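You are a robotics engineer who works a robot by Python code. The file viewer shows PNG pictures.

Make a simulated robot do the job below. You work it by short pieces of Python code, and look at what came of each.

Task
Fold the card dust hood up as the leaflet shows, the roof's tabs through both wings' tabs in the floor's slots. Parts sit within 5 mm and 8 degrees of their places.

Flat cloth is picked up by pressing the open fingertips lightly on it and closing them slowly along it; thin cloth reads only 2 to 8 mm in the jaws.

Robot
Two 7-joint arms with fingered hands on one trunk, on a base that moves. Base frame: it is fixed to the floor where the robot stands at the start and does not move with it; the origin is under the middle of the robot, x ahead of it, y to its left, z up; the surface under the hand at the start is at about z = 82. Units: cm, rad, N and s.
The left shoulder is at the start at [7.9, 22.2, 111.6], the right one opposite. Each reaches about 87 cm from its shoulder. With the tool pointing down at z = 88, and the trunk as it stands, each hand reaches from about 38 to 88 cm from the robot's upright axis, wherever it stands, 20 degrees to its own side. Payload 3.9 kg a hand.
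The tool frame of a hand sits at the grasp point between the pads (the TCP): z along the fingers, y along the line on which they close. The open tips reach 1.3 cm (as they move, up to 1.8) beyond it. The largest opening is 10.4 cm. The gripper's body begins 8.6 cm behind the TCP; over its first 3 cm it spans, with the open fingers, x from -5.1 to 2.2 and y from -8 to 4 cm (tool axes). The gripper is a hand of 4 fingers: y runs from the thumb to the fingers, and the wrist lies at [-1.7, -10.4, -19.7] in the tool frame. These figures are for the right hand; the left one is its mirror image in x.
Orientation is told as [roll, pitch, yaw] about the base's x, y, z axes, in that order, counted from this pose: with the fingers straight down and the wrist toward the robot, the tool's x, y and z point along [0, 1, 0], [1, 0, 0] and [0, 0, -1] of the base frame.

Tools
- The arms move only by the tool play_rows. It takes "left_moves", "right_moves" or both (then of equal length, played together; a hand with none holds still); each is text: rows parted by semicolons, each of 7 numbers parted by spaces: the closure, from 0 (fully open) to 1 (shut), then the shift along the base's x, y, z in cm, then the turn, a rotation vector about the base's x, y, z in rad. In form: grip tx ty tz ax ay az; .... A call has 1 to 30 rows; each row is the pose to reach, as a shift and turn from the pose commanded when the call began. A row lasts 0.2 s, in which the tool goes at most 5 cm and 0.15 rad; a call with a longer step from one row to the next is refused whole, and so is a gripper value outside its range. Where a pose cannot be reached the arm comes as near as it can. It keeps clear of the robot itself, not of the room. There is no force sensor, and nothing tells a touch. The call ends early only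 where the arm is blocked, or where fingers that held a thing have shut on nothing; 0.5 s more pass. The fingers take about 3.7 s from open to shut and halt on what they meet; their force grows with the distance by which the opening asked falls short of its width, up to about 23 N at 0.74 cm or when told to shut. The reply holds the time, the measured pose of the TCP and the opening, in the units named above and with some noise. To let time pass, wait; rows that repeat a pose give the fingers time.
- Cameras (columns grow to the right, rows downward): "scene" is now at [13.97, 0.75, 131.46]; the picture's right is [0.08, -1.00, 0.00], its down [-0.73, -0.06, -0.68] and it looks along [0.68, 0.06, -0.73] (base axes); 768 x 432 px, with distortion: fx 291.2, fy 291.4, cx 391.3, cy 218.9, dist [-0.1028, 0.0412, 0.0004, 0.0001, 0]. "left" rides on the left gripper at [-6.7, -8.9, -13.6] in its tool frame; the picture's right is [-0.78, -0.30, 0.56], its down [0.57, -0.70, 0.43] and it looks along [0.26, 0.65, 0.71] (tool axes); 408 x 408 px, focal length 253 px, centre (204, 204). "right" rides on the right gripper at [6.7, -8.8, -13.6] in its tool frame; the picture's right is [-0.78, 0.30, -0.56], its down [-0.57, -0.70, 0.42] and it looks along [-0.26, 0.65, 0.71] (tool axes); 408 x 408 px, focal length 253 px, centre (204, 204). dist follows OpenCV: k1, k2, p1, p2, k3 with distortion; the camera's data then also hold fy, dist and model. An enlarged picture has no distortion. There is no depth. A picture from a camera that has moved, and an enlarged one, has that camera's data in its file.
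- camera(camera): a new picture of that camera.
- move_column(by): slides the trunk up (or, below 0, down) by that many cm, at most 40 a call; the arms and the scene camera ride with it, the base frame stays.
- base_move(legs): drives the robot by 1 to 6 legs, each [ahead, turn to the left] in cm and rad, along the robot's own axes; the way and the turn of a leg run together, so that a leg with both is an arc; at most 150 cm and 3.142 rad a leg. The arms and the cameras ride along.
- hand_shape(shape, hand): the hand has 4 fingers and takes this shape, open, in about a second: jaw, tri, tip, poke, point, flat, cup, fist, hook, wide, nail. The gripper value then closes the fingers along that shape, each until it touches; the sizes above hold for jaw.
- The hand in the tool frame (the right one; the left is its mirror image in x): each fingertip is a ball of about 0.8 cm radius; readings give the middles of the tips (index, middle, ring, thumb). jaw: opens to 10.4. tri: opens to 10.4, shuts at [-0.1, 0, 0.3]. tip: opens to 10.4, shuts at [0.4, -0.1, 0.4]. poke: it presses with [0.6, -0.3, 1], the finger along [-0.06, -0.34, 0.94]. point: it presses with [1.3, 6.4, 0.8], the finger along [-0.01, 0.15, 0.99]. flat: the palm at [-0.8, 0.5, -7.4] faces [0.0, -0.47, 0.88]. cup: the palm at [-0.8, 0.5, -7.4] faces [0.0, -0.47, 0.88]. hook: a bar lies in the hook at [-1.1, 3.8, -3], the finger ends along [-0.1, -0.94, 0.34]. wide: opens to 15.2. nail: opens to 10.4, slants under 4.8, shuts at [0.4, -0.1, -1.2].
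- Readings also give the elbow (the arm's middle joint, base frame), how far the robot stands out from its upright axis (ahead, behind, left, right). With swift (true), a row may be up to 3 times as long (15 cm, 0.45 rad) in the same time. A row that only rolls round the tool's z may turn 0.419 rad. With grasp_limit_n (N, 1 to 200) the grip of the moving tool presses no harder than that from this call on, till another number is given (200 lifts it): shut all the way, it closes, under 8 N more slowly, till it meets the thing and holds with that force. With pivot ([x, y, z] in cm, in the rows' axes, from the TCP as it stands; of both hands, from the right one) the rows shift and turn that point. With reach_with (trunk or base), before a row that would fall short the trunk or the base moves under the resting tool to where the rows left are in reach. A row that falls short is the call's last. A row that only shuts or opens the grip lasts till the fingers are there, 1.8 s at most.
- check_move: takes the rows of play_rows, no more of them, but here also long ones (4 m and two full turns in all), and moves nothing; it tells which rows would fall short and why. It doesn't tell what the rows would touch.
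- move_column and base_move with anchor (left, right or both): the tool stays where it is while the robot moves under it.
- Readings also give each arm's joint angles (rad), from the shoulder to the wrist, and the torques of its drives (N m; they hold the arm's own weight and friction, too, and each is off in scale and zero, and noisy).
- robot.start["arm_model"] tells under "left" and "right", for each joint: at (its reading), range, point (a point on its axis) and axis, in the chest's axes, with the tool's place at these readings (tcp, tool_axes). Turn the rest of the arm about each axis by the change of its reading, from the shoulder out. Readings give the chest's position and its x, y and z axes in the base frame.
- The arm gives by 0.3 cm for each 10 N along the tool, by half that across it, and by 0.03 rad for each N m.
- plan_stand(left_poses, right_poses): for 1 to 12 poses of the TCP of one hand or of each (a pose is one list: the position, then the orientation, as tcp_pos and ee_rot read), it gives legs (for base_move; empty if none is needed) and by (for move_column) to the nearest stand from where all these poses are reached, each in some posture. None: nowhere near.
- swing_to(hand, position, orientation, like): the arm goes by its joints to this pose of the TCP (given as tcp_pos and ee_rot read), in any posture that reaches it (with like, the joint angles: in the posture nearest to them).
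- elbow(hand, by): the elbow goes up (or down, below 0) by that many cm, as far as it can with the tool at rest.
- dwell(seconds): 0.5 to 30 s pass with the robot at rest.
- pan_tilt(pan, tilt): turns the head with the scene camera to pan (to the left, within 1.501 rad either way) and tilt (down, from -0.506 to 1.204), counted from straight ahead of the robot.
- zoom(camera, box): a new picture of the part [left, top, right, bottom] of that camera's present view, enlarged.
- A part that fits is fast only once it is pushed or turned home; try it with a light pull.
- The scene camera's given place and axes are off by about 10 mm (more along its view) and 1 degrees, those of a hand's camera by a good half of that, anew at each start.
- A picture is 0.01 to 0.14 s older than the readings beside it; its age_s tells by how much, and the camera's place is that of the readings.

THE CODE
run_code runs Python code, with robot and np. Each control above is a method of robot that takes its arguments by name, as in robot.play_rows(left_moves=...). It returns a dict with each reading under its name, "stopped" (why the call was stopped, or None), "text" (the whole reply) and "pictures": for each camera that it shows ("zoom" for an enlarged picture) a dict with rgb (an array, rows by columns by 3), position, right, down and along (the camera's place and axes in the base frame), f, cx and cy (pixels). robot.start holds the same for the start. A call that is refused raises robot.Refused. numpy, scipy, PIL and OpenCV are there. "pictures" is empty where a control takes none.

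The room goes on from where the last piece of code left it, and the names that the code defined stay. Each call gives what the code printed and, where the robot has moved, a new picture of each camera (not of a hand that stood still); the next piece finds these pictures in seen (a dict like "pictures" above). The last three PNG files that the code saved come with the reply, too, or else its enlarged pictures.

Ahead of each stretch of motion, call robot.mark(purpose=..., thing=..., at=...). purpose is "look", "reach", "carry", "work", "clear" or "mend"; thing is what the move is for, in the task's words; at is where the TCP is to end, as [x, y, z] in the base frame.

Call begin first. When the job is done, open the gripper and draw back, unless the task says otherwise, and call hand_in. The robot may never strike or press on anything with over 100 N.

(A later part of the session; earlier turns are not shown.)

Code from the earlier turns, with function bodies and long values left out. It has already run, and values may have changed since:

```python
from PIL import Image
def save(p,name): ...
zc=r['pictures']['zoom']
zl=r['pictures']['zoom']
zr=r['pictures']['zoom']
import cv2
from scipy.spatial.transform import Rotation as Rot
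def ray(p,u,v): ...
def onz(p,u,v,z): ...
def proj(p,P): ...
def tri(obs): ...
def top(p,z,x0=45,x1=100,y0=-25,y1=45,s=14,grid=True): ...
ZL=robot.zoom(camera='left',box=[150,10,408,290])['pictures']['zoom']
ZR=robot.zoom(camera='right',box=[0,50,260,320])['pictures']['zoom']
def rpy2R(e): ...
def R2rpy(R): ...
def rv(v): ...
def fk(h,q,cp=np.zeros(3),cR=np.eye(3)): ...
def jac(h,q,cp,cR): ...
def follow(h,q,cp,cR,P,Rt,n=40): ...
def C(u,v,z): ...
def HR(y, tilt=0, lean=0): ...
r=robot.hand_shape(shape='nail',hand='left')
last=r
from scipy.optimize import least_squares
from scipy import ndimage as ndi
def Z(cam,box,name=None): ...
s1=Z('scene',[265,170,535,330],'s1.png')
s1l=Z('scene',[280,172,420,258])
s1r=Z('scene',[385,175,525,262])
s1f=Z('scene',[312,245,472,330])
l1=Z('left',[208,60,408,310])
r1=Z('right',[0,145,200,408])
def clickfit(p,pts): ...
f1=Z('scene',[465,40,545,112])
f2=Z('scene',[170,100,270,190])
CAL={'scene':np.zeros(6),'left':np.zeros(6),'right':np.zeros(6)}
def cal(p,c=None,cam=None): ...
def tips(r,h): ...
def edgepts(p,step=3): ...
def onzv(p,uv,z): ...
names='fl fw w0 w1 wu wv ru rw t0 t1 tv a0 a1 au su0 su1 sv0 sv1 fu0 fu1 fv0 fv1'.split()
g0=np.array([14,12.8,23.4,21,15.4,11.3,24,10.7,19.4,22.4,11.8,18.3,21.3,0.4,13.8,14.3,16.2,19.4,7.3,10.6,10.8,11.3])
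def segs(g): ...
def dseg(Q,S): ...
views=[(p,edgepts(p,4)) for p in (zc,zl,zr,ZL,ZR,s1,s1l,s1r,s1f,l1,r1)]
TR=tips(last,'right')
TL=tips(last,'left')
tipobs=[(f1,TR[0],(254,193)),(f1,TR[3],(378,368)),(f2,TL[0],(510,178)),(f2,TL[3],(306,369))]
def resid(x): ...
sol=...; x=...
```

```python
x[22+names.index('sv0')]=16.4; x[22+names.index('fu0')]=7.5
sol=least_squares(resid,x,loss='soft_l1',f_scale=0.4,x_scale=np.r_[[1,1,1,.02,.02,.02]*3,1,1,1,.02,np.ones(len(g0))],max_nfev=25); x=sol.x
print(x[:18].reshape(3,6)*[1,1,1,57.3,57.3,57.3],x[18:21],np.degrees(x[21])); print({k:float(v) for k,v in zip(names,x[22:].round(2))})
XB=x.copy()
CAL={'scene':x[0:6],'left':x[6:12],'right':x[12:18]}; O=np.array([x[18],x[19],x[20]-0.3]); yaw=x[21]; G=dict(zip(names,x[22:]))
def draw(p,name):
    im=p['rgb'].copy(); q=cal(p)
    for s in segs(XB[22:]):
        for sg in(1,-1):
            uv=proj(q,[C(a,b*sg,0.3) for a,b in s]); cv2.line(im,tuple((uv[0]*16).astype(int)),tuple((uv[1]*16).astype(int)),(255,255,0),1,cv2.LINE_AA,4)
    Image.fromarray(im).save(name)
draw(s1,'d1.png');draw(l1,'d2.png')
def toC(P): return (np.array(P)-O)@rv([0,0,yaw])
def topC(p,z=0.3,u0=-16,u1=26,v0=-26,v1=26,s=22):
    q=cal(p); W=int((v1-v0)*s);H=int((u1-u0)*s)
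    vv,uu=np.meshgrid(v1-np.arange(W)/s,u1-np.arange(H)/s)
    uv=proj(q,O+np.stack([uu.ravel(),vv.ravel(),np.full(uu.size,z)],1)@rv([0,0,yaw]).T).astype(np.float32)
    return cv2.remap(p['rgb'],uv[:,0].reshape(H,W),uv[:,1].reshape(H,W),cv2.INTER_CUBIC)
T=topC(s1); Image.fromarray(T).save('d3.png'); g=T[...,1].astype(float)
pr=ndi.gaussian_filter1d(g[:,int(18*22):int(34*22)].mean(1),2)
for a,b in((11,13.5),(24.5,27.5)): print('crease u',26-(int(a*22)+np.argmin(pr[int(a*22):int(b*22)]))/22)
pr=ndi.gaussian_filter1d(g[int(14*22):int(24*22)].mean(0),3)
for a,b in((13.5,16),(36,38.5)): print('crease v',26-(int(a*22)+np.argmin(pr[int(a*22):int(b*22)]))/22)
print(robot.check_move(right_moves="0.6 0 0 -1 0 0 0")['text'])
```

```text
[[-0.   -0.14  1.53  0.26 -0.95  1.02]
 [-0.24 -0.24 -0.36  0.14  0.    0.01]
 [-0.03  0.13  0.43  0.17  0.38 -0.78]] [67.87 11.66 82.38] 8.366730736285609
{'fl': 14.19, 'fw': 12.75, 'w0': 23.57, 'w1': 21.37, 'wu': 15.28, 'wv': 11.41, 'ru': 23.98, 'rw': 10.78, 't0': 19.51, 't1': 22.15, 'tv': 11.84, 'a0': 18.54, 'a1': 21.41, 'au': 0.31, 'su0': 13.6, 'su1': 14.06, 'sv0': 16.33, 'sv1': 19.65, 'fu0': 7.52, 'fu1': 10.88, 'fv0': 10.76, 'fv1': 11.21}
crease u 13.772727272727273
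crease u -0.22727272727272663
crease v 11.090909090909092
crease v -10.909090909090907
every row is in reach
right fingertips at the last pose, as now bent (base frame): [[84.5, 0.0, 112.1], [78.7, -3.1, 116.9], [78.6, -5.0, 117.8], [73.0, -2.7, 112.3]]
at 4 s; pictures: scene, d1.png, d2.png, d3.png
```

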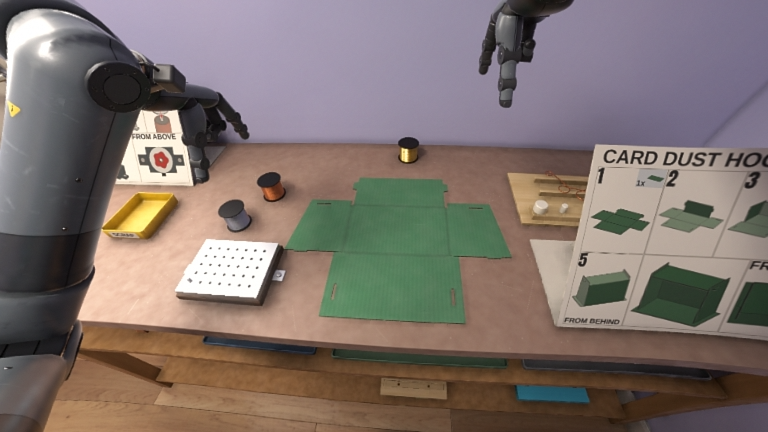

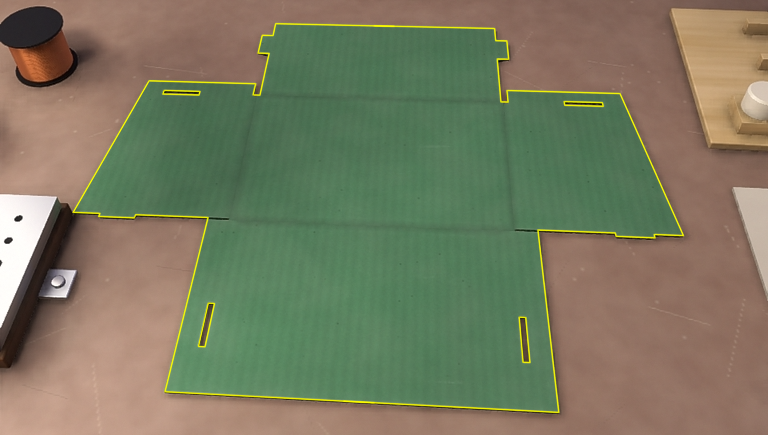

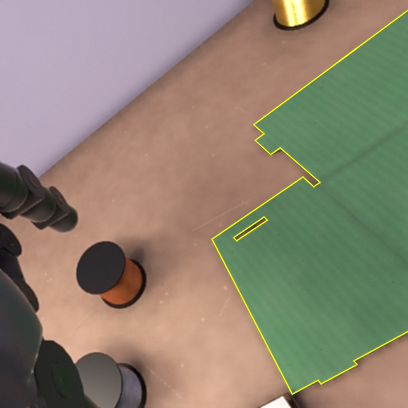

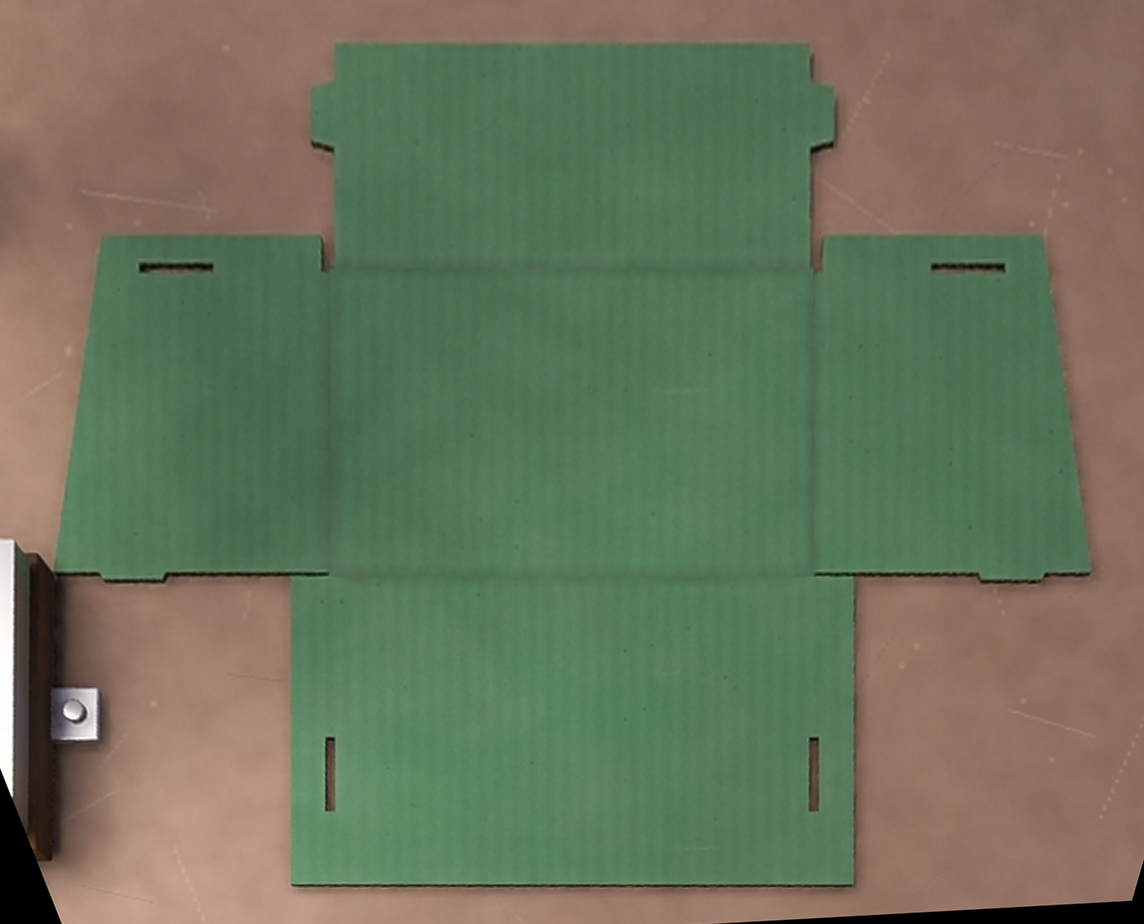

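```python
from scipy.spatial.transform import Slerp
print(robot.camera(camera='left').keys())
CMD={h:[np.array(last[h+'_tcp_pos']),rpy2R(last[h+'_ee_rot']),0.0] for h in('left','right')}
LOG=[]
def rows(h,poses):
    P,R,_=CMD[h]; return '; '.join('%.4f '%g+' '.join('%.4f'%a for a in np.r_[p-P,Rot.from_matrix(r@R.T).as_rotvec()]) for p,r,g in poses)
def ease(n): s=np.arange(1,n+1)/n; return s*s*(3-2*s)
def line(a,b,n,via=None,lin=False):
    w=Rot.from_matrix(b[1]@a[1].T).as_rotvec(); out=[]
    for s in (np.arange(1,n+1)/n if lin else ease(n)):
        p=a[0]+(b[0]-a[0])*s if via is None else (1-s)**2*a[0]+2*s*(1-s)*via+s*s*b[0]
        out.append([p,rv(w*s)@a[1],a[2]+(b[2]-a[2])*s])
    return out
def report(r,hs=('left','right')):
    print('t',r['time_s'],'stopped',r['stopped'],'chest',r['chest position'])
    for h in hs:
        T=toC(tips(r,h)); print(h,'tcpC',toC(r[h+'_tcp_pos']),'err',toC(r[h+'_tcp_pos'])-toC(CMD[h][0]),'rerr',np.degrees(Rot.from_matrix(rpy2R(r[h+'_ee_rot'])@CMD[h][1].T).as_rotvec()),'w',r[h+'_width'],'g',round(CMD[h][2],3))
        print('   idxC',T[0],'thC',T[3],'tool',r[h+'_fingertips']); print('   q',r[h+'_joint angles'],'tau',r[h+'_joint torques'],'elb',r[h+'_elbow'])
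def play(left=None,right=None,check=False,quiet=False,**kw):
    global last
    d={h:list(v) for h,v in(('left',left),('right',right)) if v}
    n=max(len(v) for v in d.values())
    for h in d: d[h]+= [d[h][-1]]*(n-len(d[h]))
    a={h+'_moves':rows(h,v) for h,v in d.items()}
    if check: t=robot.check_move(**a)['text']; print(t); return t.startswith('every row')
    r=robot.play_rows(**a,**kw); last=r
    for h in d: CMD[h]=[np.array(d[h][-1][0]),np.array(d[h][-1][1]),d[h][-1][2]]
    LOG.append(({k:v for k,v in r.items() if k!='pictures'},{h:list(CMD[h]) for h in CMD}))
    if r['stopped'] or not r['text'].startswith('time_s'): print('!!',r['text'][:600])
    if not quiet: report(r,tuple(d))
    return r
Lh=[C(7,6,2.5),HR(-80),0.58]; Rh=[C(22.3,-6.5,2.8),HR(0,8),0.58]
Lr=line(CMD['left'],Lh,17,via=C(7,8,16)); Rr=line(CMD['right'],Rh,17,via=C(22,-6.5,20))
if play(Lr,Rr,check=True):
    robot.mark(purpose='reach',thing='roof of the card dust hood',at=Rh[0].tolist())
    play(Lr,Rr)
```

```text
dict_keys(['stopped', 'text', 'taken', 'pictures'])
every row is in reach
left fingertips at the last pose, as now bent (base frame): [[74.6, 12.8, 84.4], [74.9, 19.3, 88.8], [76.5, 20.3, 89.6], [72.1, 24.3, 84.6]]
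right fingertips at the last pose, as now bent (base frame): [[96.4, 10.5, 83.7], [91.3, 7.4, 89.3], [91.4, 5.5, 90.3], [85.0, 7.6, 85.6]]
t 7.6 stopped None chest [18.49, 1.18, 111.32]
left tcpC [7.06 6.08 2.55] err [0.06 0.08 0.05] rerr [-0.16 -0.05 -0.04] w 4.16 g 0.58
   idxC [6.52 3.21 3.54] thC [6.5  8.97 3.69] tool [[-1.03, 2.73, -0.98], [1.13, -0.34, -4.59], [2.95, -0.65, -5.4], [-0.06, -2.94, -1.15]]
   q [0.66, 0.698, -0.494, 1.768, 1.349, -1.398, -0.592] tau [15.58, 3.72, 7.43, 5.0, -0.39, 0.7, 0.25] elb [40.68, 41.82, 95.66]
right tcpC [22.21 -6.35  2.63] err [-0.09  0.15 -0.17] rerr [ 0.19 -0.12  0.15] w 4.38 g 0.58
   idxC [25.06 -5.41  3.49] thC [19.29 -6.24  4.25] tool [[0.93, 2.71, -1.24], [-1.1, -0.37, -4.63], [-2.95, -0.68, -5.44], [0.12, -3.11, -1.21]]
   q [1.318, 0.421, -0.997, 0.773, -2.154, 1.152, -2.553] tau [29.37, 6.05, 7.03, 3.77, 0.86, -0.17, 0.2] elb [58.84, -18.42, 107.44]
at 8 s; pictures: scene, right, left
```

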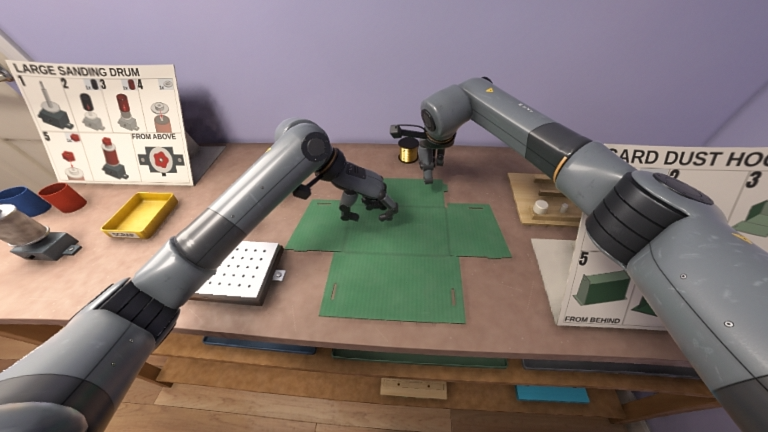

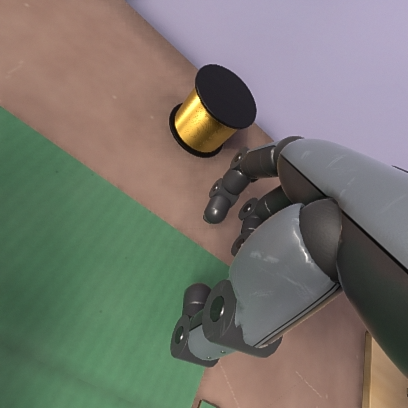

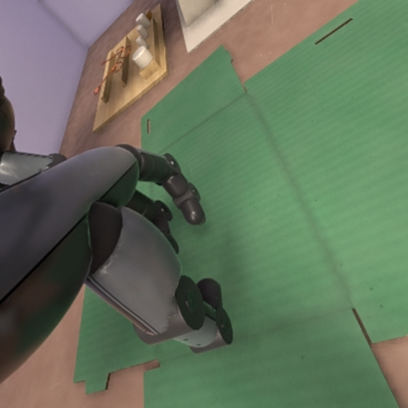

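```python
a=Z('scene',[325,165,425,228],'a.png'); b=Z('right',[165,140,275,250]); c=Z('left',[130,140,250,360])
def big(p,name,k=2): Image.fromarray(cv2.resize(p['rgb'],None,fx=k,fy=k,interpolation=cv2.INTER_CUBIC)).save(name)
big(b,'b.png');big(c,'c.png')
print(proj(cal(a),tips(last,'left')),proj(cal(b),tips(last,'right')),proj(cal(c),tips(last,'left')))
```

```text
[[432.69 370.53]
 [318.72 246.53]
 [303.19 187.23]
 [246.7  361.99]] [[190.83 261.  ]
 [380.06 399.56]
 [510.96 470.65]
 [124.37 573.25]] [[219.85 141.3 ]
 [126.77 207.51]
 [ 65.62 239.91]
 [244.02 287.07]]
at 8 s; pictures: a.png, b.png, c.png
```

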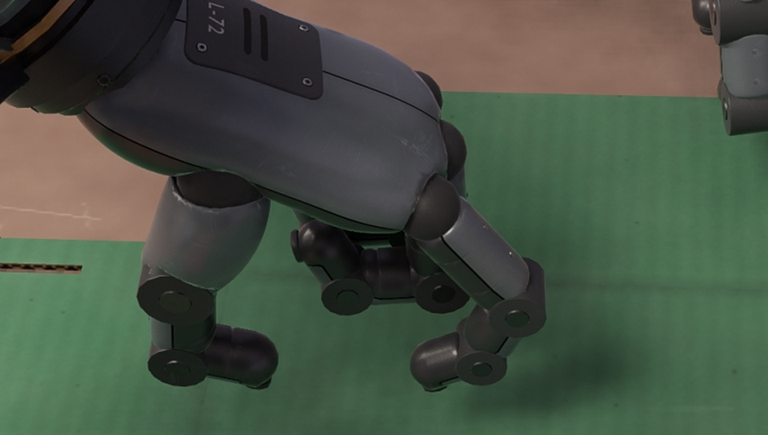

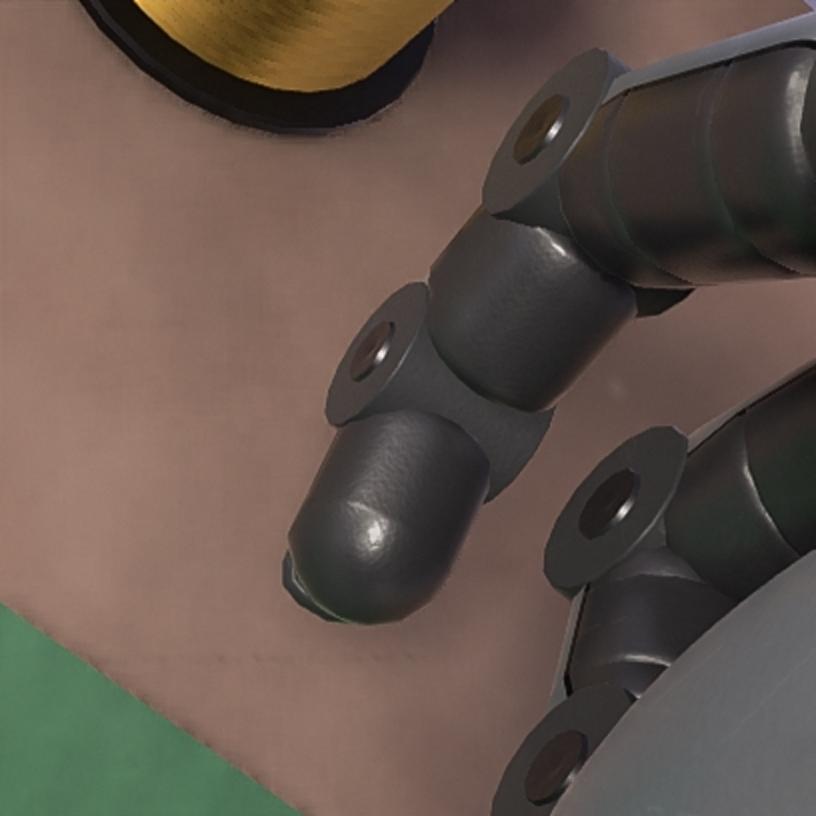

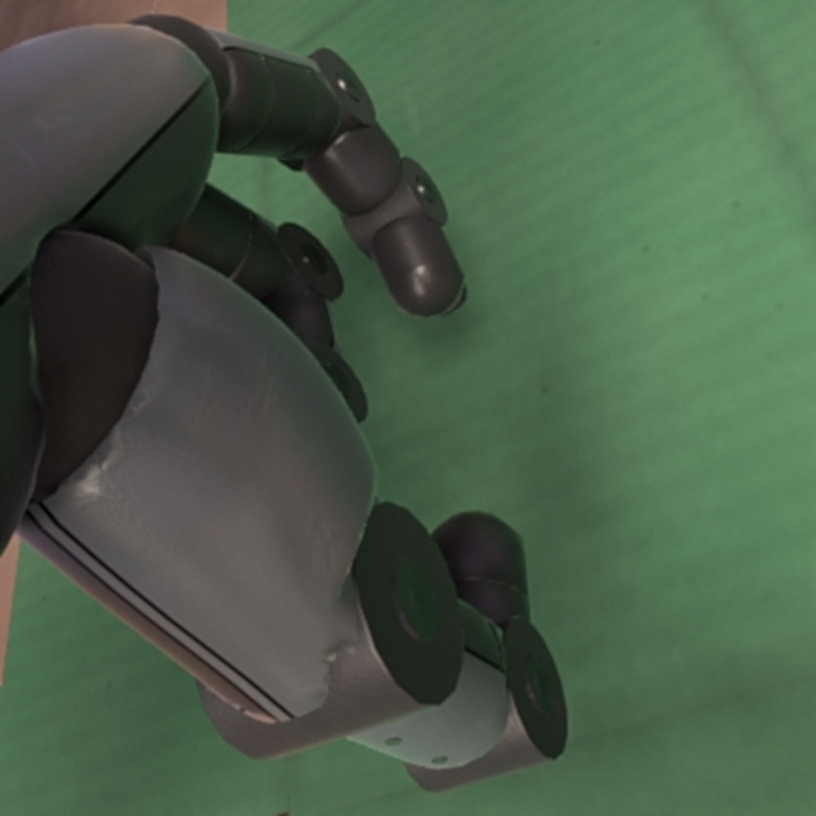

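```python
def toT(P,h,r=None):
    r=r or last; return (np.array(P)-np.array(r[h+'_tcp_pos']))@rpy2R(r[h+'_ee_rot'])
A=cal(a);Cc=cal(c)
for nm,ua,uc in [('iDIP',(481,368),(427,189)),('iPIP',(517,318),(347,86)),('iTip',(435,363),(423,277)),('iNail',(426,389),(455,307)),('tDIP',(178,367),(541,686)),('tMP',(174,303),(415,607)),('tTip',(249,358),(478,555))]:
    X,e=tri([(A,*ua),(Cc,uc[0]/2,uc[1]/2)]); print(nm,toT(X,'left'),np.round(e,2))
a2=Z('scene',[336,200,402,226]); im=a2['rgb']; print(im.shape); big(a2,'a.png',2)
```

```text
iDIP [-1.87  4.17 -1.8 ] [0.02 0.02]
iPIP [-2.09  5.29 -4.07] [0.06 0.06]
iTip [-0.89  2.84 -1.23] [0.05 0.05]
iNail [-0.92  2.53 -0.21] [0.11 0.11]
tDIP [-0.57 -4.97 -1.75] [0.01 0.01]
tMP [-1.05 -4.59 -5.02] [0.07 0.07]
tTip [-0.24 -2.8  -1.56] [0.04 0.04]
(435, 768, 3)
at 8 s; pictures: a.png
```

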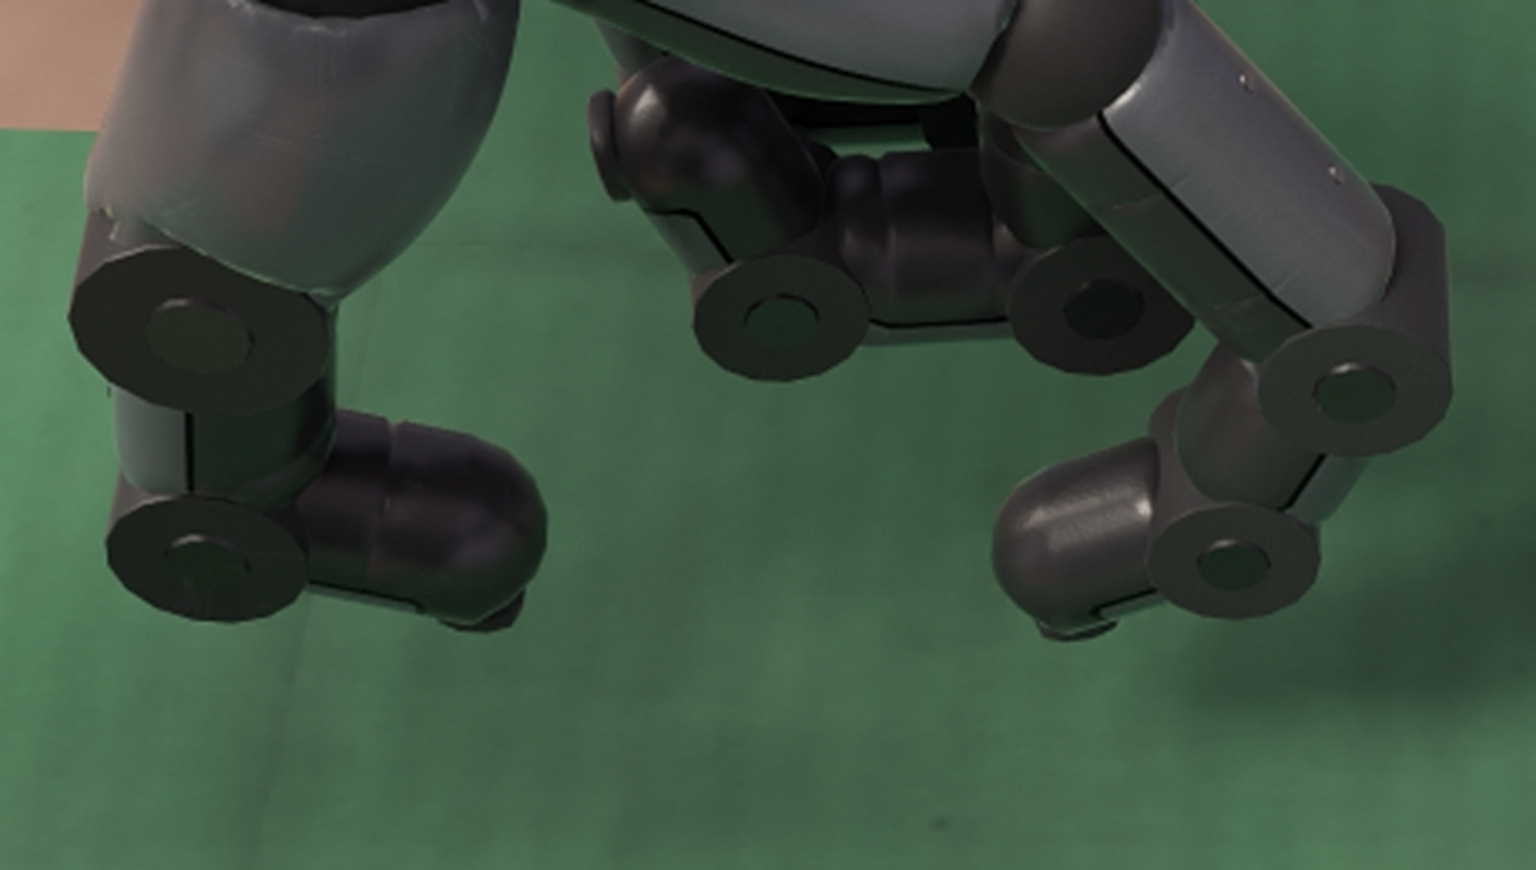

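```python
BR_=[165,140,275,250]; BL_=[130,140,250,360]
refR=b; refL=c
def shift(p0,p1,uv,hw=28):
    g0=cv2.cvtColor(p0['rgb'],cv2.COLOR_RGB2GRAY).astype(np.float32); g1=cv2.cvtColor(p1['rgb'],cv2.COLOR_RGB2GRAY).astype(np.float32)
    u,v=map(int,uv); t=g0[v-hw:v+hw,u-hw:u+hw]; m=30; a0,b0=max(v-hw-m,0),max(u-hw-m,0)
    s=cv2.matchTemplate(g1[a0:v+hw+m,b0:u+hw+m],t,cv2.TM_CCOEFF_NORMED); s=cv2.resize(s,None,fx=5,fy=5,interpolation=cv2.INTER_CUBIC)
    j,i=np.unravel_index(s.argmax(),s.shape); return np.round([(i-2)/5+b0-(u-hw),(j-2)/5+a0-(v-hw),s.max()],2)
Ld=[C(7,6,0.05),HR(-80),0.58]; Rd=[C(22.05,-6.5,0.3),HR(0,8),0.58]
robot.mark(purpose='reach',thing='roof of the card dust hood',at=Rd[0].tolist())
play(line(CMD['left'],Ld,6),line(CMD['right'],Rd,6))
b=Z('right',BR_); c=Z('left',BL_); big(b,'b.png');big(c,'c.png'); Z('scene',[325,165,425,228],'a.png')
print('R idx',shift(refR,b,(186,268),20),'L idx',shift(refL,c,(211,138),14),'L th',shift(refL,c,(268,343),14))
```

```text
t 9.3 stopped None chest [18.48, 1.18, 111.32]
left tcpC [7.07 5.98 0.03] err [ 0.07 -0.02 -0.02] rerr [-0.16 -0.05 -0.04] w 4.35 g 0.58
   idxC [6.53 3.11 1.02] thC [6.48 8.99 1.26] tool [[-1.03, 2.73, -0.98], [1.13, -0.34, -4.59], [2.95, -0.65, -5.4], [-0.06, -3.07, -1.24]]
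   q [0.632, 0.686, -0.517, 1.747, 1.325, -1.361, -0.623] tau [15.53, 4.27, 7.88, 5.22, -0.17, 0.51, 0.25] elb [40.15, 41.84, 94.78]
right tcpC [22.12 -6.52  0.18] err [ 0.07 -0.02 -0.12] rerr [ 0.19 -0.12  0.15] w 4.37 g 0.58
   idxC [25.11 -5.47  0.92] thC [19.41 -6.43  1.8 ] tool [[1.04, 2.86, -1.14], [-1.07, -0.38, -4.43], [-2.95, -0.68, -5.44], [0.1, -2.91, -1.24]]
   q [1.286, 0.408, -1.014, 0.763, -2.164, 1.112, -2.545] tau [28.88, 5.11, 6.72, 3.3, 0.75, -0.31, 0.21] elb [58.85, -18.34, 106.39]
R idx [ 1.4  -5.8   0.99] L idx [-0.6 -2.6  1. ] L th [1.4  7.4  0.76]
at 9 s; pictures: scene, right, left, b.png, c.png, a.png
```

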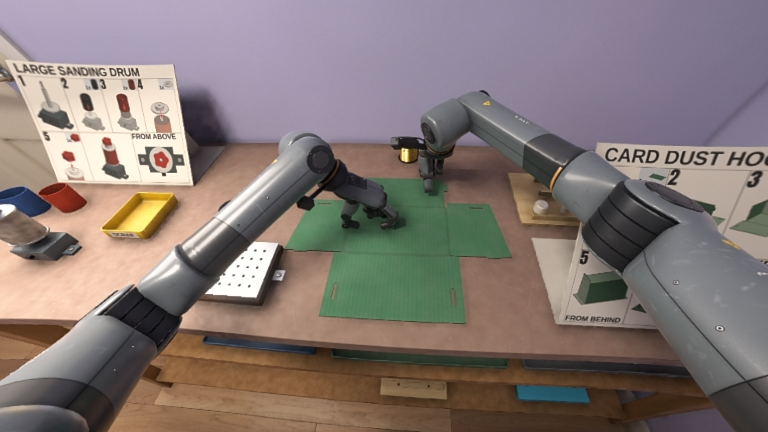

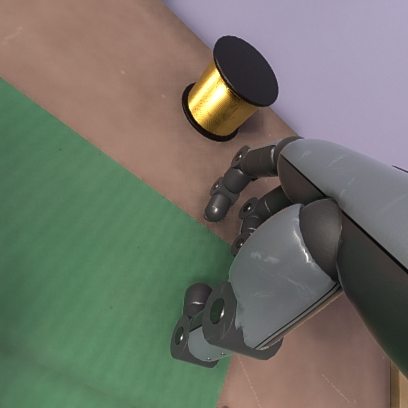

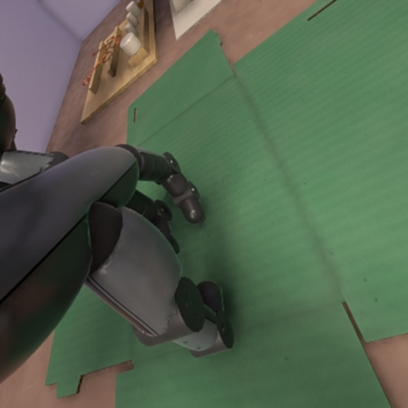

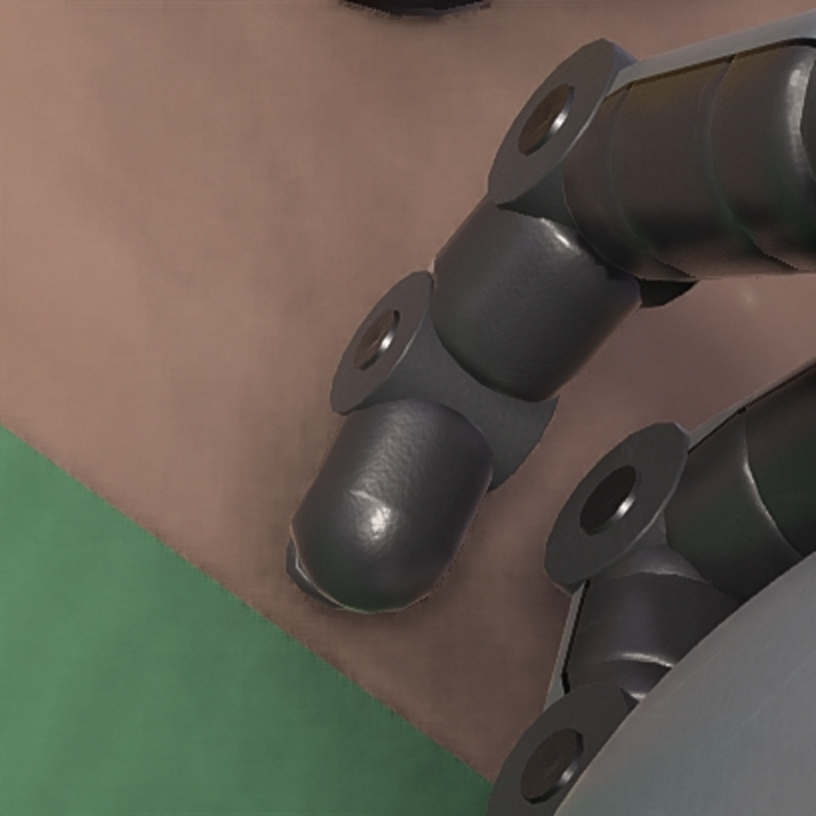

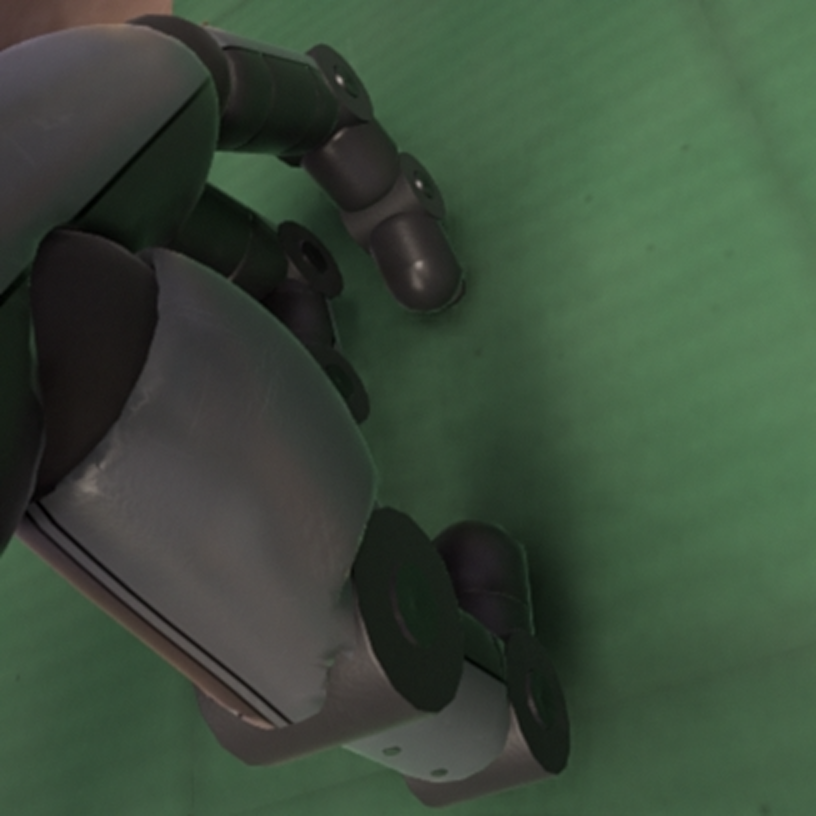

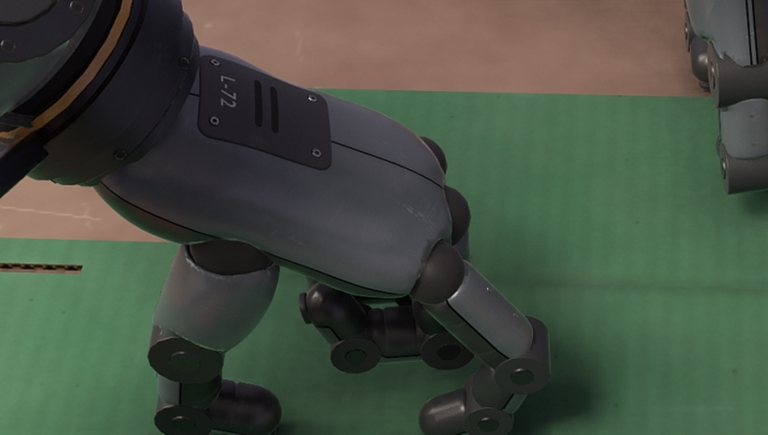

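```python
def CAM(c):
    p=robot.camera(camera=c)['pictures'][c]; p['cam']=c; return p
def clean(p,uv,tol=0.5):
    Q=toC(onzv(cal(p),uv,O[2]+0.3)); d=dseg(np.c_[Q[:,0],np.abs(Q[:,1])],segs(XB[22:]))
    im=p['rgb'].astype(int); red=ndi.maximum_filter(ndi.uniform_filter((im[...,0]-im[...,1]).astype(float),3),13)
    return uv[(d<tol)&(red[uv[:,1].astype(int),uv[:,0].astype(int)]>14)]
lv=[Z('left',[120,0,408,200]),Z('left',[50,270,408,408])]; rvw=[Z('right',[0,60,240,280]),Z('right',[140,290,260,408])]
new=[(p,clean(p,edgepts(p,3))) for p in lv+rvw]; print([len(n[1]) for n in new])
def fitpose(vs):
    def f(y):
        out=[]
        for p,uv in vs:
            Q=(onzv(cal(p),uv,y[2])-y[:3])@rv([0,0,y[3]]); out.append(dseg(np.c_[Q[:,0],np.abs(Q[:,1])],segs(XB[22:])))
        return np.concatenate(out)
    s=least_squares(f,XB[18:22]+0.01,loss='soft_l1',f_scale=0.05); return s.x,np.median(s.fun)
print(XB[18:22],fitpose(new[:2]),fitpose(new[2:]))
views+=new
sol=least_squares(resid,XB,loss='soft_l1',f_scale=0.4,x_scale=np.r_[[1,1,1,.02,.02,.02]*3,1,1,1,.02,np.ones(len(g0))],max_nfev=25); x=sol.x
print(x[:18].reshape(3,6)*[1,1,1,57.3,57.3,57.3],x[18:21],np.degrees(x[21])); print({k:float(v) for k,v in zip(names,x[22:].round(2))})
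def force(h,r1,r0):
    cp=np.array(r1['chest position']);cR=np.array(r1['chest axes']).T
    _,_,_,J=jac(h,r1[h+'_joint angles'],cp,cR); w=1/np.array([.25,.25,.2,.2,.08,.08,.05])
    F=np.linalg.lstsq(J[:3].T/100*w[:,None],(np.array(r1[h+'_joint torques'])-r0[h+'_joint torques'])*w,rcond=None)[0]; return F@rv([0,0,yaw])
for h in CMD: print(h,'exerted',force(h,LOG[-1][0],LOG[-2][0]))
draw(rvw[0],'a.png');draw(lv[0],'b.png')
```

```text
[119, 158, 131, 61]
[67.87 11.66 82.38  0.15] (array([68.06, 11.77, 82.26,  0.15]), np.float64(0.04307256645940605)) (array([64.78, 14.15, 86.39,  0.15]), np.float64(0.003302218269327639))
[[ 0.03 -0.25  1.68  0.27 -1.    0.98]
 [-0.22 -0.38 -0.38  0.09 -0.19  0.04]
 [ 0.03 -0.46  0.56 -0.24  0.34 -0.91]] [68.05 11.71 82.38] 8.420248292113945
{'fl': 14.19, 'fw': 12.74, 'w0': 23.56, 'w1': 21.37, 'wu': 15.28, 'wv': 11.4, 'ru': 23.98, 'rw': 10.79, 't0': 19.52, 't1': 22.15, 'tv': 11.85, 'a0': 18.54, 'a1': 21.41, 'au': 0.31, 'su0': 13.6, 'su1': 14.06, 'sv0': 16.33, 'sv1': 19.66, 'fu0': 7.52, 'fu1': 10.88, 'fv0': 10.75, 'fv1': 11.2}
left exerted [-1.46  0.96  1.48]
right exerted [ 1.33  0.84 -1.98]
at 9 s; pictures: a.png, b.png
```

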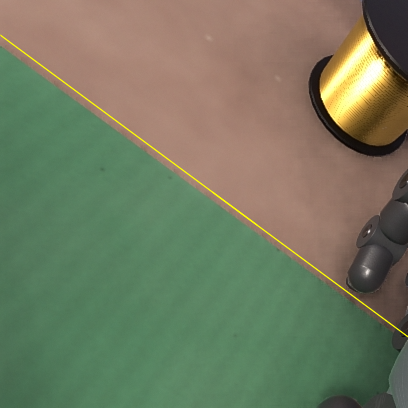

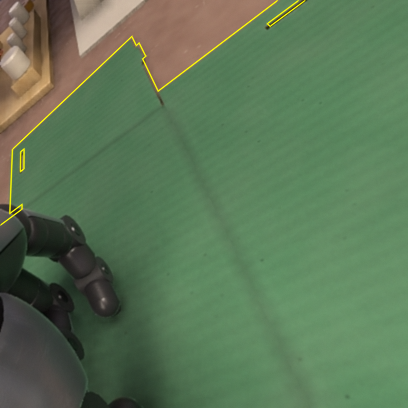

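```python
refR=b; refL=c
def off(h,du=0,dv=0,dz=0,g=None): return [CMD[h][0]+rv([0,0,yaw])@[du,dv,dz],CMD[h][1],CMD[h][2] if g is None else g]
play(line(CMD['left'],off('left',dz=-0.3),2),line(CMD['right'],off('right',dz=-0.25),2))
b=Z('right',BR_); c=Z('left',BL_); big(b,'b.png');big(c,'c.png')
print('R idx',shift(refR,b,(186,262),20),'L idx',shift(refL,c,(211,138),14),'L th',shift(refL,c,(268,350),14))
for h in CMD: print(h,'exerted',force(h,LOG[-1][0],LOG[-2][0]))
```

```text
t 10.0 stopped None chest [18.47, 1.17, 111.33]
left tcpC [ 7.08  5.98 -0.11] err [ 0.08 -0.02  0.14] rerr [-0.16 -0.05 -0.04] w 4.31 g 0.58
   idxC [6.61 3.08 1.05] thC [6.49 9.   1.12] tool [[-0.97, 2.78, -1.15], [1.13, -0.34, -4.59], [2.95, -0.65, -5.4], [-0.06, -3.07, -1.24]]
   q [0.628, 0.682, -0.52, 1.745, 1.321, -1.356, -0.623] tau [15.74, 3.85, 7.51, 4.59, -0.26, 0.64, 0.11] elb [40.05, 41.54, 94.96]
right tcpC [22.09 -6.47 -0.02] err [ 0.04  0.03 -0.07] rerr [ 0.19 -0.12  0.15] w 4.37 g 0.58
   idxC [25.07 -5.43  0.72] thC [19.37 -6.38  1.6 ] tool [[1.04, 2.86, -1.14], [-1.07, -0.38, -4.43], [-2.95, -0.68, -5.44], [0.1, -2.91, -1.24]]
   q [1.285, 0.405, -1.014, 0.757, -2.166, 1.107, -2.545] tau [29.04, 4.94, 6.59, 3.05, 0.84, -0.26, 0.1] elb [58.68, -18.25, 106.65]
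R idx [0. 0. 1.] L idx [-0.4  0.2  1. ] L th [0.2  0.4  0.99]
left exerted [ 1.43 -0.79 -1.56]
right exerted [-0.46 -0.13  0.18]
at 10 s; pictures: scene, b.png, c.png
```

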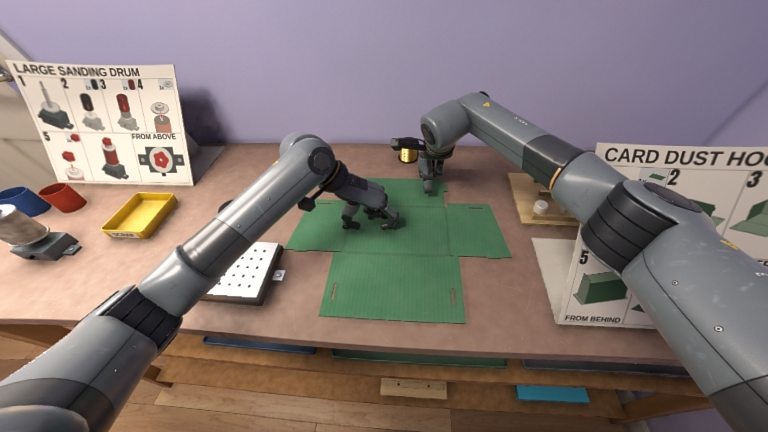

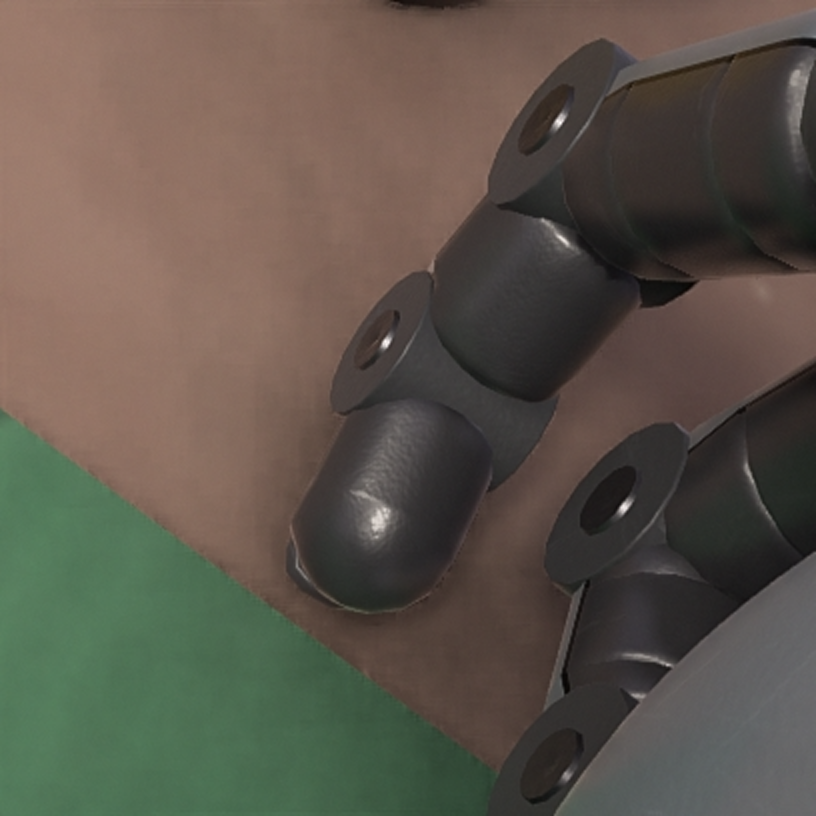

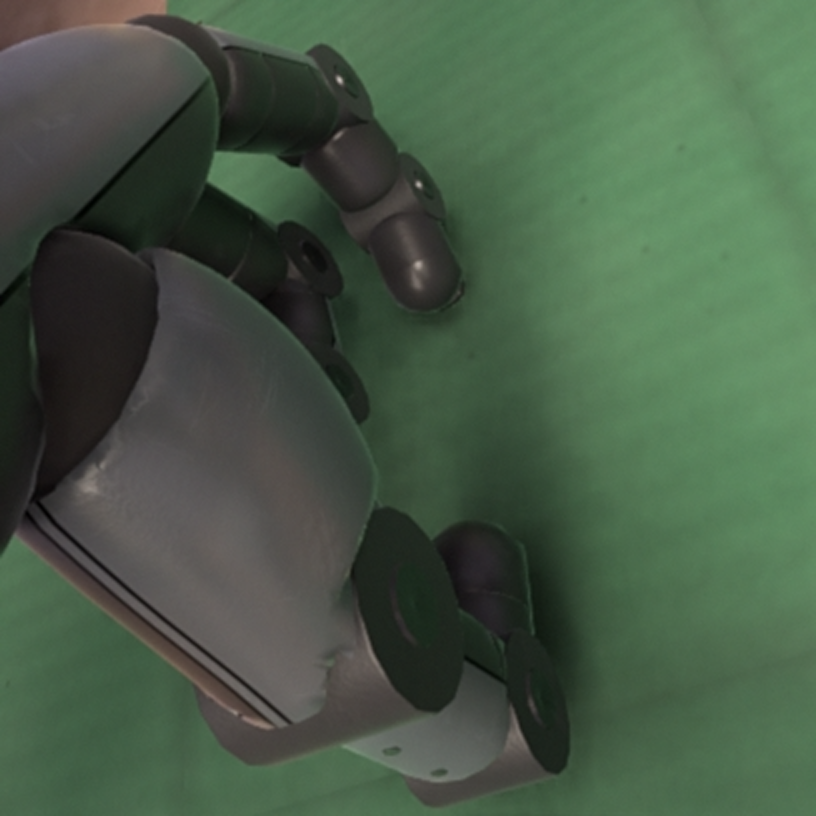

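```python
play(line(CMD['left'],off('left',dz=-0.3),2),line(CMD['right'],off('right',du=-0.15,dz=-0.25),2))
b=Z('right',BR_); c=Z('left',BL_); big(b,'b.png');big(c,'c.png')
print('R idx',shift(refR,b,(186,262),20),'L idx',shift(refL,c,(211,138),14),'L th',shift(refL,c,(268,350),14))
for h in CMD: print(h,'exerted',force(h,LOG[-1][0],LOG[-3][0]))
```

```text
t 11.1 stopped None chest [18.6, 1.2, 111.35]
left tcpC [ 7.02  5.94 -0.25] err [ 0.02 -0.06  0.3 ] rerr [-0.25 -0.14 -0.04] w 4.36 g 0.58
   idxC [6.55 3.04 0.91] thC [6.44 8.86 1.04] tool [[-0.97, 2.78, -1.15], [1.13, -0.34, -4.59], [2.95, -0.65, -5.4], [-0.07, -2.97, -1.31]]
   q [0.628, 0.681, -0.522, 1.742, 1.319, -1.354, -0.627] tau [13.13, 3.95, 5.37, 3.68, -0.19, 0.27, 0.13] elb [40.05, 41.54, 94.96]
right tcpC [21.9  -6.49 -0.02] err [0.   0.01 0.18] rerr [0.22 0.05 0.2 ] w 4.4 g 0.58
   idxC [24.89 -5.45  0.71] thC [19.19 -6.41  1.61] tool [[1.04, 2.86, -1.14], [-1.03, -0.33, -4.49], [-2.95, -0.68, -5.44], [0.1, -2.91, -1.24]]
   q [1.285, 0.4, -1.014, 0.749, -2.162, 1.105, -2.55] tau [28.86, 4.06, 6.65, 3.34, 1.08, 0.07, 0.08] elb [58.74, -18.04, 106.47]
R idx [ 0.8 -1.2  1. ] L idx [-1.4  -0.4   0.99] L th [0.   0.4  0.99]
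left exerted [ 0.84 -1.23 -6.7 ]
right exerted [-2.55  0.08  0.56]
at 11 s; pictures: scene, b.png, c.png
```

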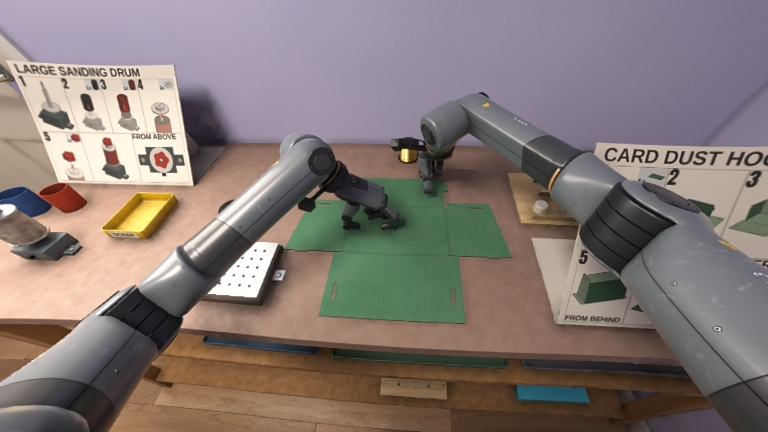

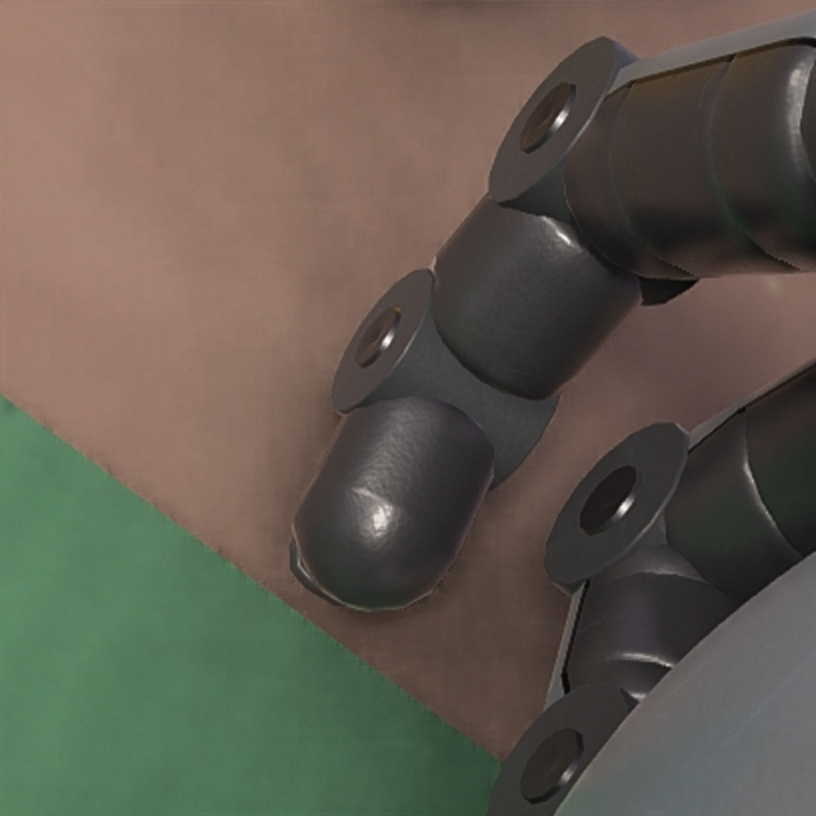

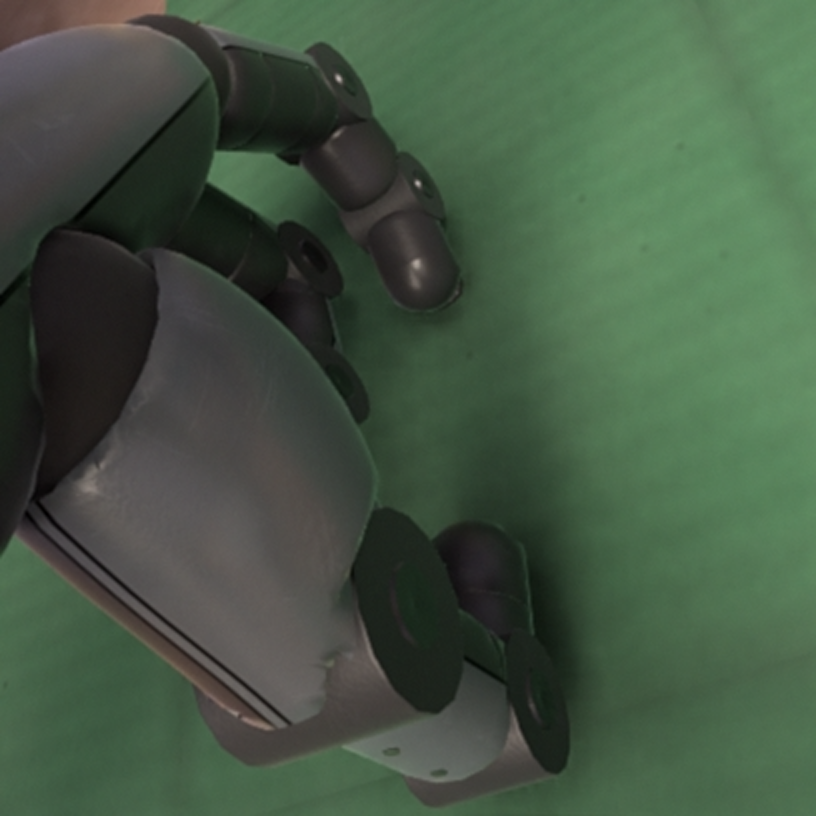

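```python
tipobs+=[(b,tips(last,'right')[0],(190,264)),(c,tips(last,'left')[0],(210,136))]
def resid2(x): return np.r_[resid(x),np.full(400,(x[20]-82.02)/0.25)]
sol=least_squares(resid2,XB,loss='soft_l1',f_scale=0.4,x_scale=np.r_[[1,1,1,.02,.02,.02]*3,1,1,1,.02,np.ones(len(g0))],max_nfev=30); x=sol.x
print(x[:18].reshape(3,6)*[1,1,1,57.3,57.3,57.3],x[18:21],np.degrees(x[21])); print({k:float(v) for k,v in zip(names,x[22:].round(2))}); print(np.median(np.abs(sol.fun[:-440]))*.25)
XB=x.copy(); CAL={'scene':x[0:6],'left':x[6:12],'right':x[12:18]}; O=np.array([x[18],x[19],x[20]-0.3]); yaw=x[21]; G=dict(zip(names,x[22:]))
report(last); print('edge in right cam',toC(onzv(cal(b),np.array([[100,268.],[200,344]]),x[20])))
```

```text
[[ 0.05 -0.08  1.87  0.23 -0.99  1.  ]
 [-0.05 -0.23 -0.12  0.12 -0.15  0.05]
 [-0.11 -0.35  0.83 -0.31  0.34 -0.91]] [68.07 11.68 82.02] 8.401287430833133
{'fl': 14.2, 'fw': 12.76, 'w0': 23.59, 'w1': 21.39, 'wu': 15.28, 'wv': 11.42, 'ru': 23.99, 'rw': 10.8, 't0': 19.52, 't1': 22.16, 'tv': 11.86, 'a0': 18.56, 'a1': 21.43, 'au': 0.31, 'su0': 13.61, 'su1': 14.07, 'sv0': 16.34, 'sv1': 19.68, 'fu0': 7.53, 'fu1': 10.89, 'fv0': 10.77, 'fv1': 11.22}
0.015337750698538473
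t 11.1 stopped None chest [18.6, 1.2, 111.35]
left tcpC [6.82 5.94 0.11] err [ 0.02 -0.06  0.3 ] rerr [-0.25 -0.14 -0.04] w 4.36 g 0.58
   idxC [6.35 3.04 1.27] thC [6.24 8.86 1.4 ] tool [[-0.97, 2.78, -1.15], [1.13, -0.34, -4.59], [2.95, -0.65, -5.4], [-0.07, -2.97, -1.31]]
   q [0.628, 0.681, -0.522, 1.742, 1.319, -1.354, -0.627] tau [13.13, 3.95, 5.37, 3.68, -0.19, 0.27, 0.13] elb [40.05, 41.54, 94.96]
right tcpC [21.7  -6.5   0.34] err [0.   0.01 0.18] rerr [0.22 0.05 0.2 ] w 4.4 g 0.58
   idxC [24.68 -5.46  1.07] thC [18.99 -6.42  1.97] tool [[1.04, 2.86, -1.14], [-1.03, -0.33, -4.49], [-2.95, -0.68, -5.44], [0.1, -2.91, -1.24]]
   q [1.285, 0.4, -1.014, 0.749, -2.162, 1.105, -2.55] tau [28.86, 4.06, 6.65, 3.34, 1.08, 0.07, 0.08] elb [58.74, -18.04, 106.47]
edge in right cam [[24.16 -4.08  0.3 ]
 [24.12 -6.52  0.3 ]]
at 11 s; pictures: none, as the robot has not moved
```

```python
t=off('right',du=-0.7)
robot.mark(purpose='work',thing='roof of the card dust hood',at=t[0].tolist())
play(right=line(CMD['right'],t,4))
b=Z('right',BR_); big(b,'b.png'); a=Z('scene',[380,160,470,212],'a.png')
print('R idx',shift(refR,b,(186,262),20)); print(force('right',LOG[-1][0],LOG[2][0]))
```

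```text
t 12.3 stopped None chest [18.61, 1.22, 111.35]
right tcpC [21.13 -6.5   0.22] err [0.14 0.01 0.06] rerr [ 0.23 -0.    0.08] w 4.56 g 0.58
   idxC [24.3  -5.57  0.93] thC [18.42 -6.41  1.85] tool [[0.93, 3.04, -1.14], [-1.03, -0.33, -4.49], [-2.95, -0.68, -5.44], [0.1, -2.91, -1.24]]
   q [1.274, 0.428, -1.023, 0.808, -2.168, 1.119, -2.519] tau [26.16, 3.81, 5.24, 3.52, 1.51, 0.44, 0.05] elb [58.63, -18.97, 106.44]
R idx [ 2.   -7.2   0.99]
[-3.98  0.58 -2.84]
at 12 s; pictures: scene, right, b.png, a.png
```

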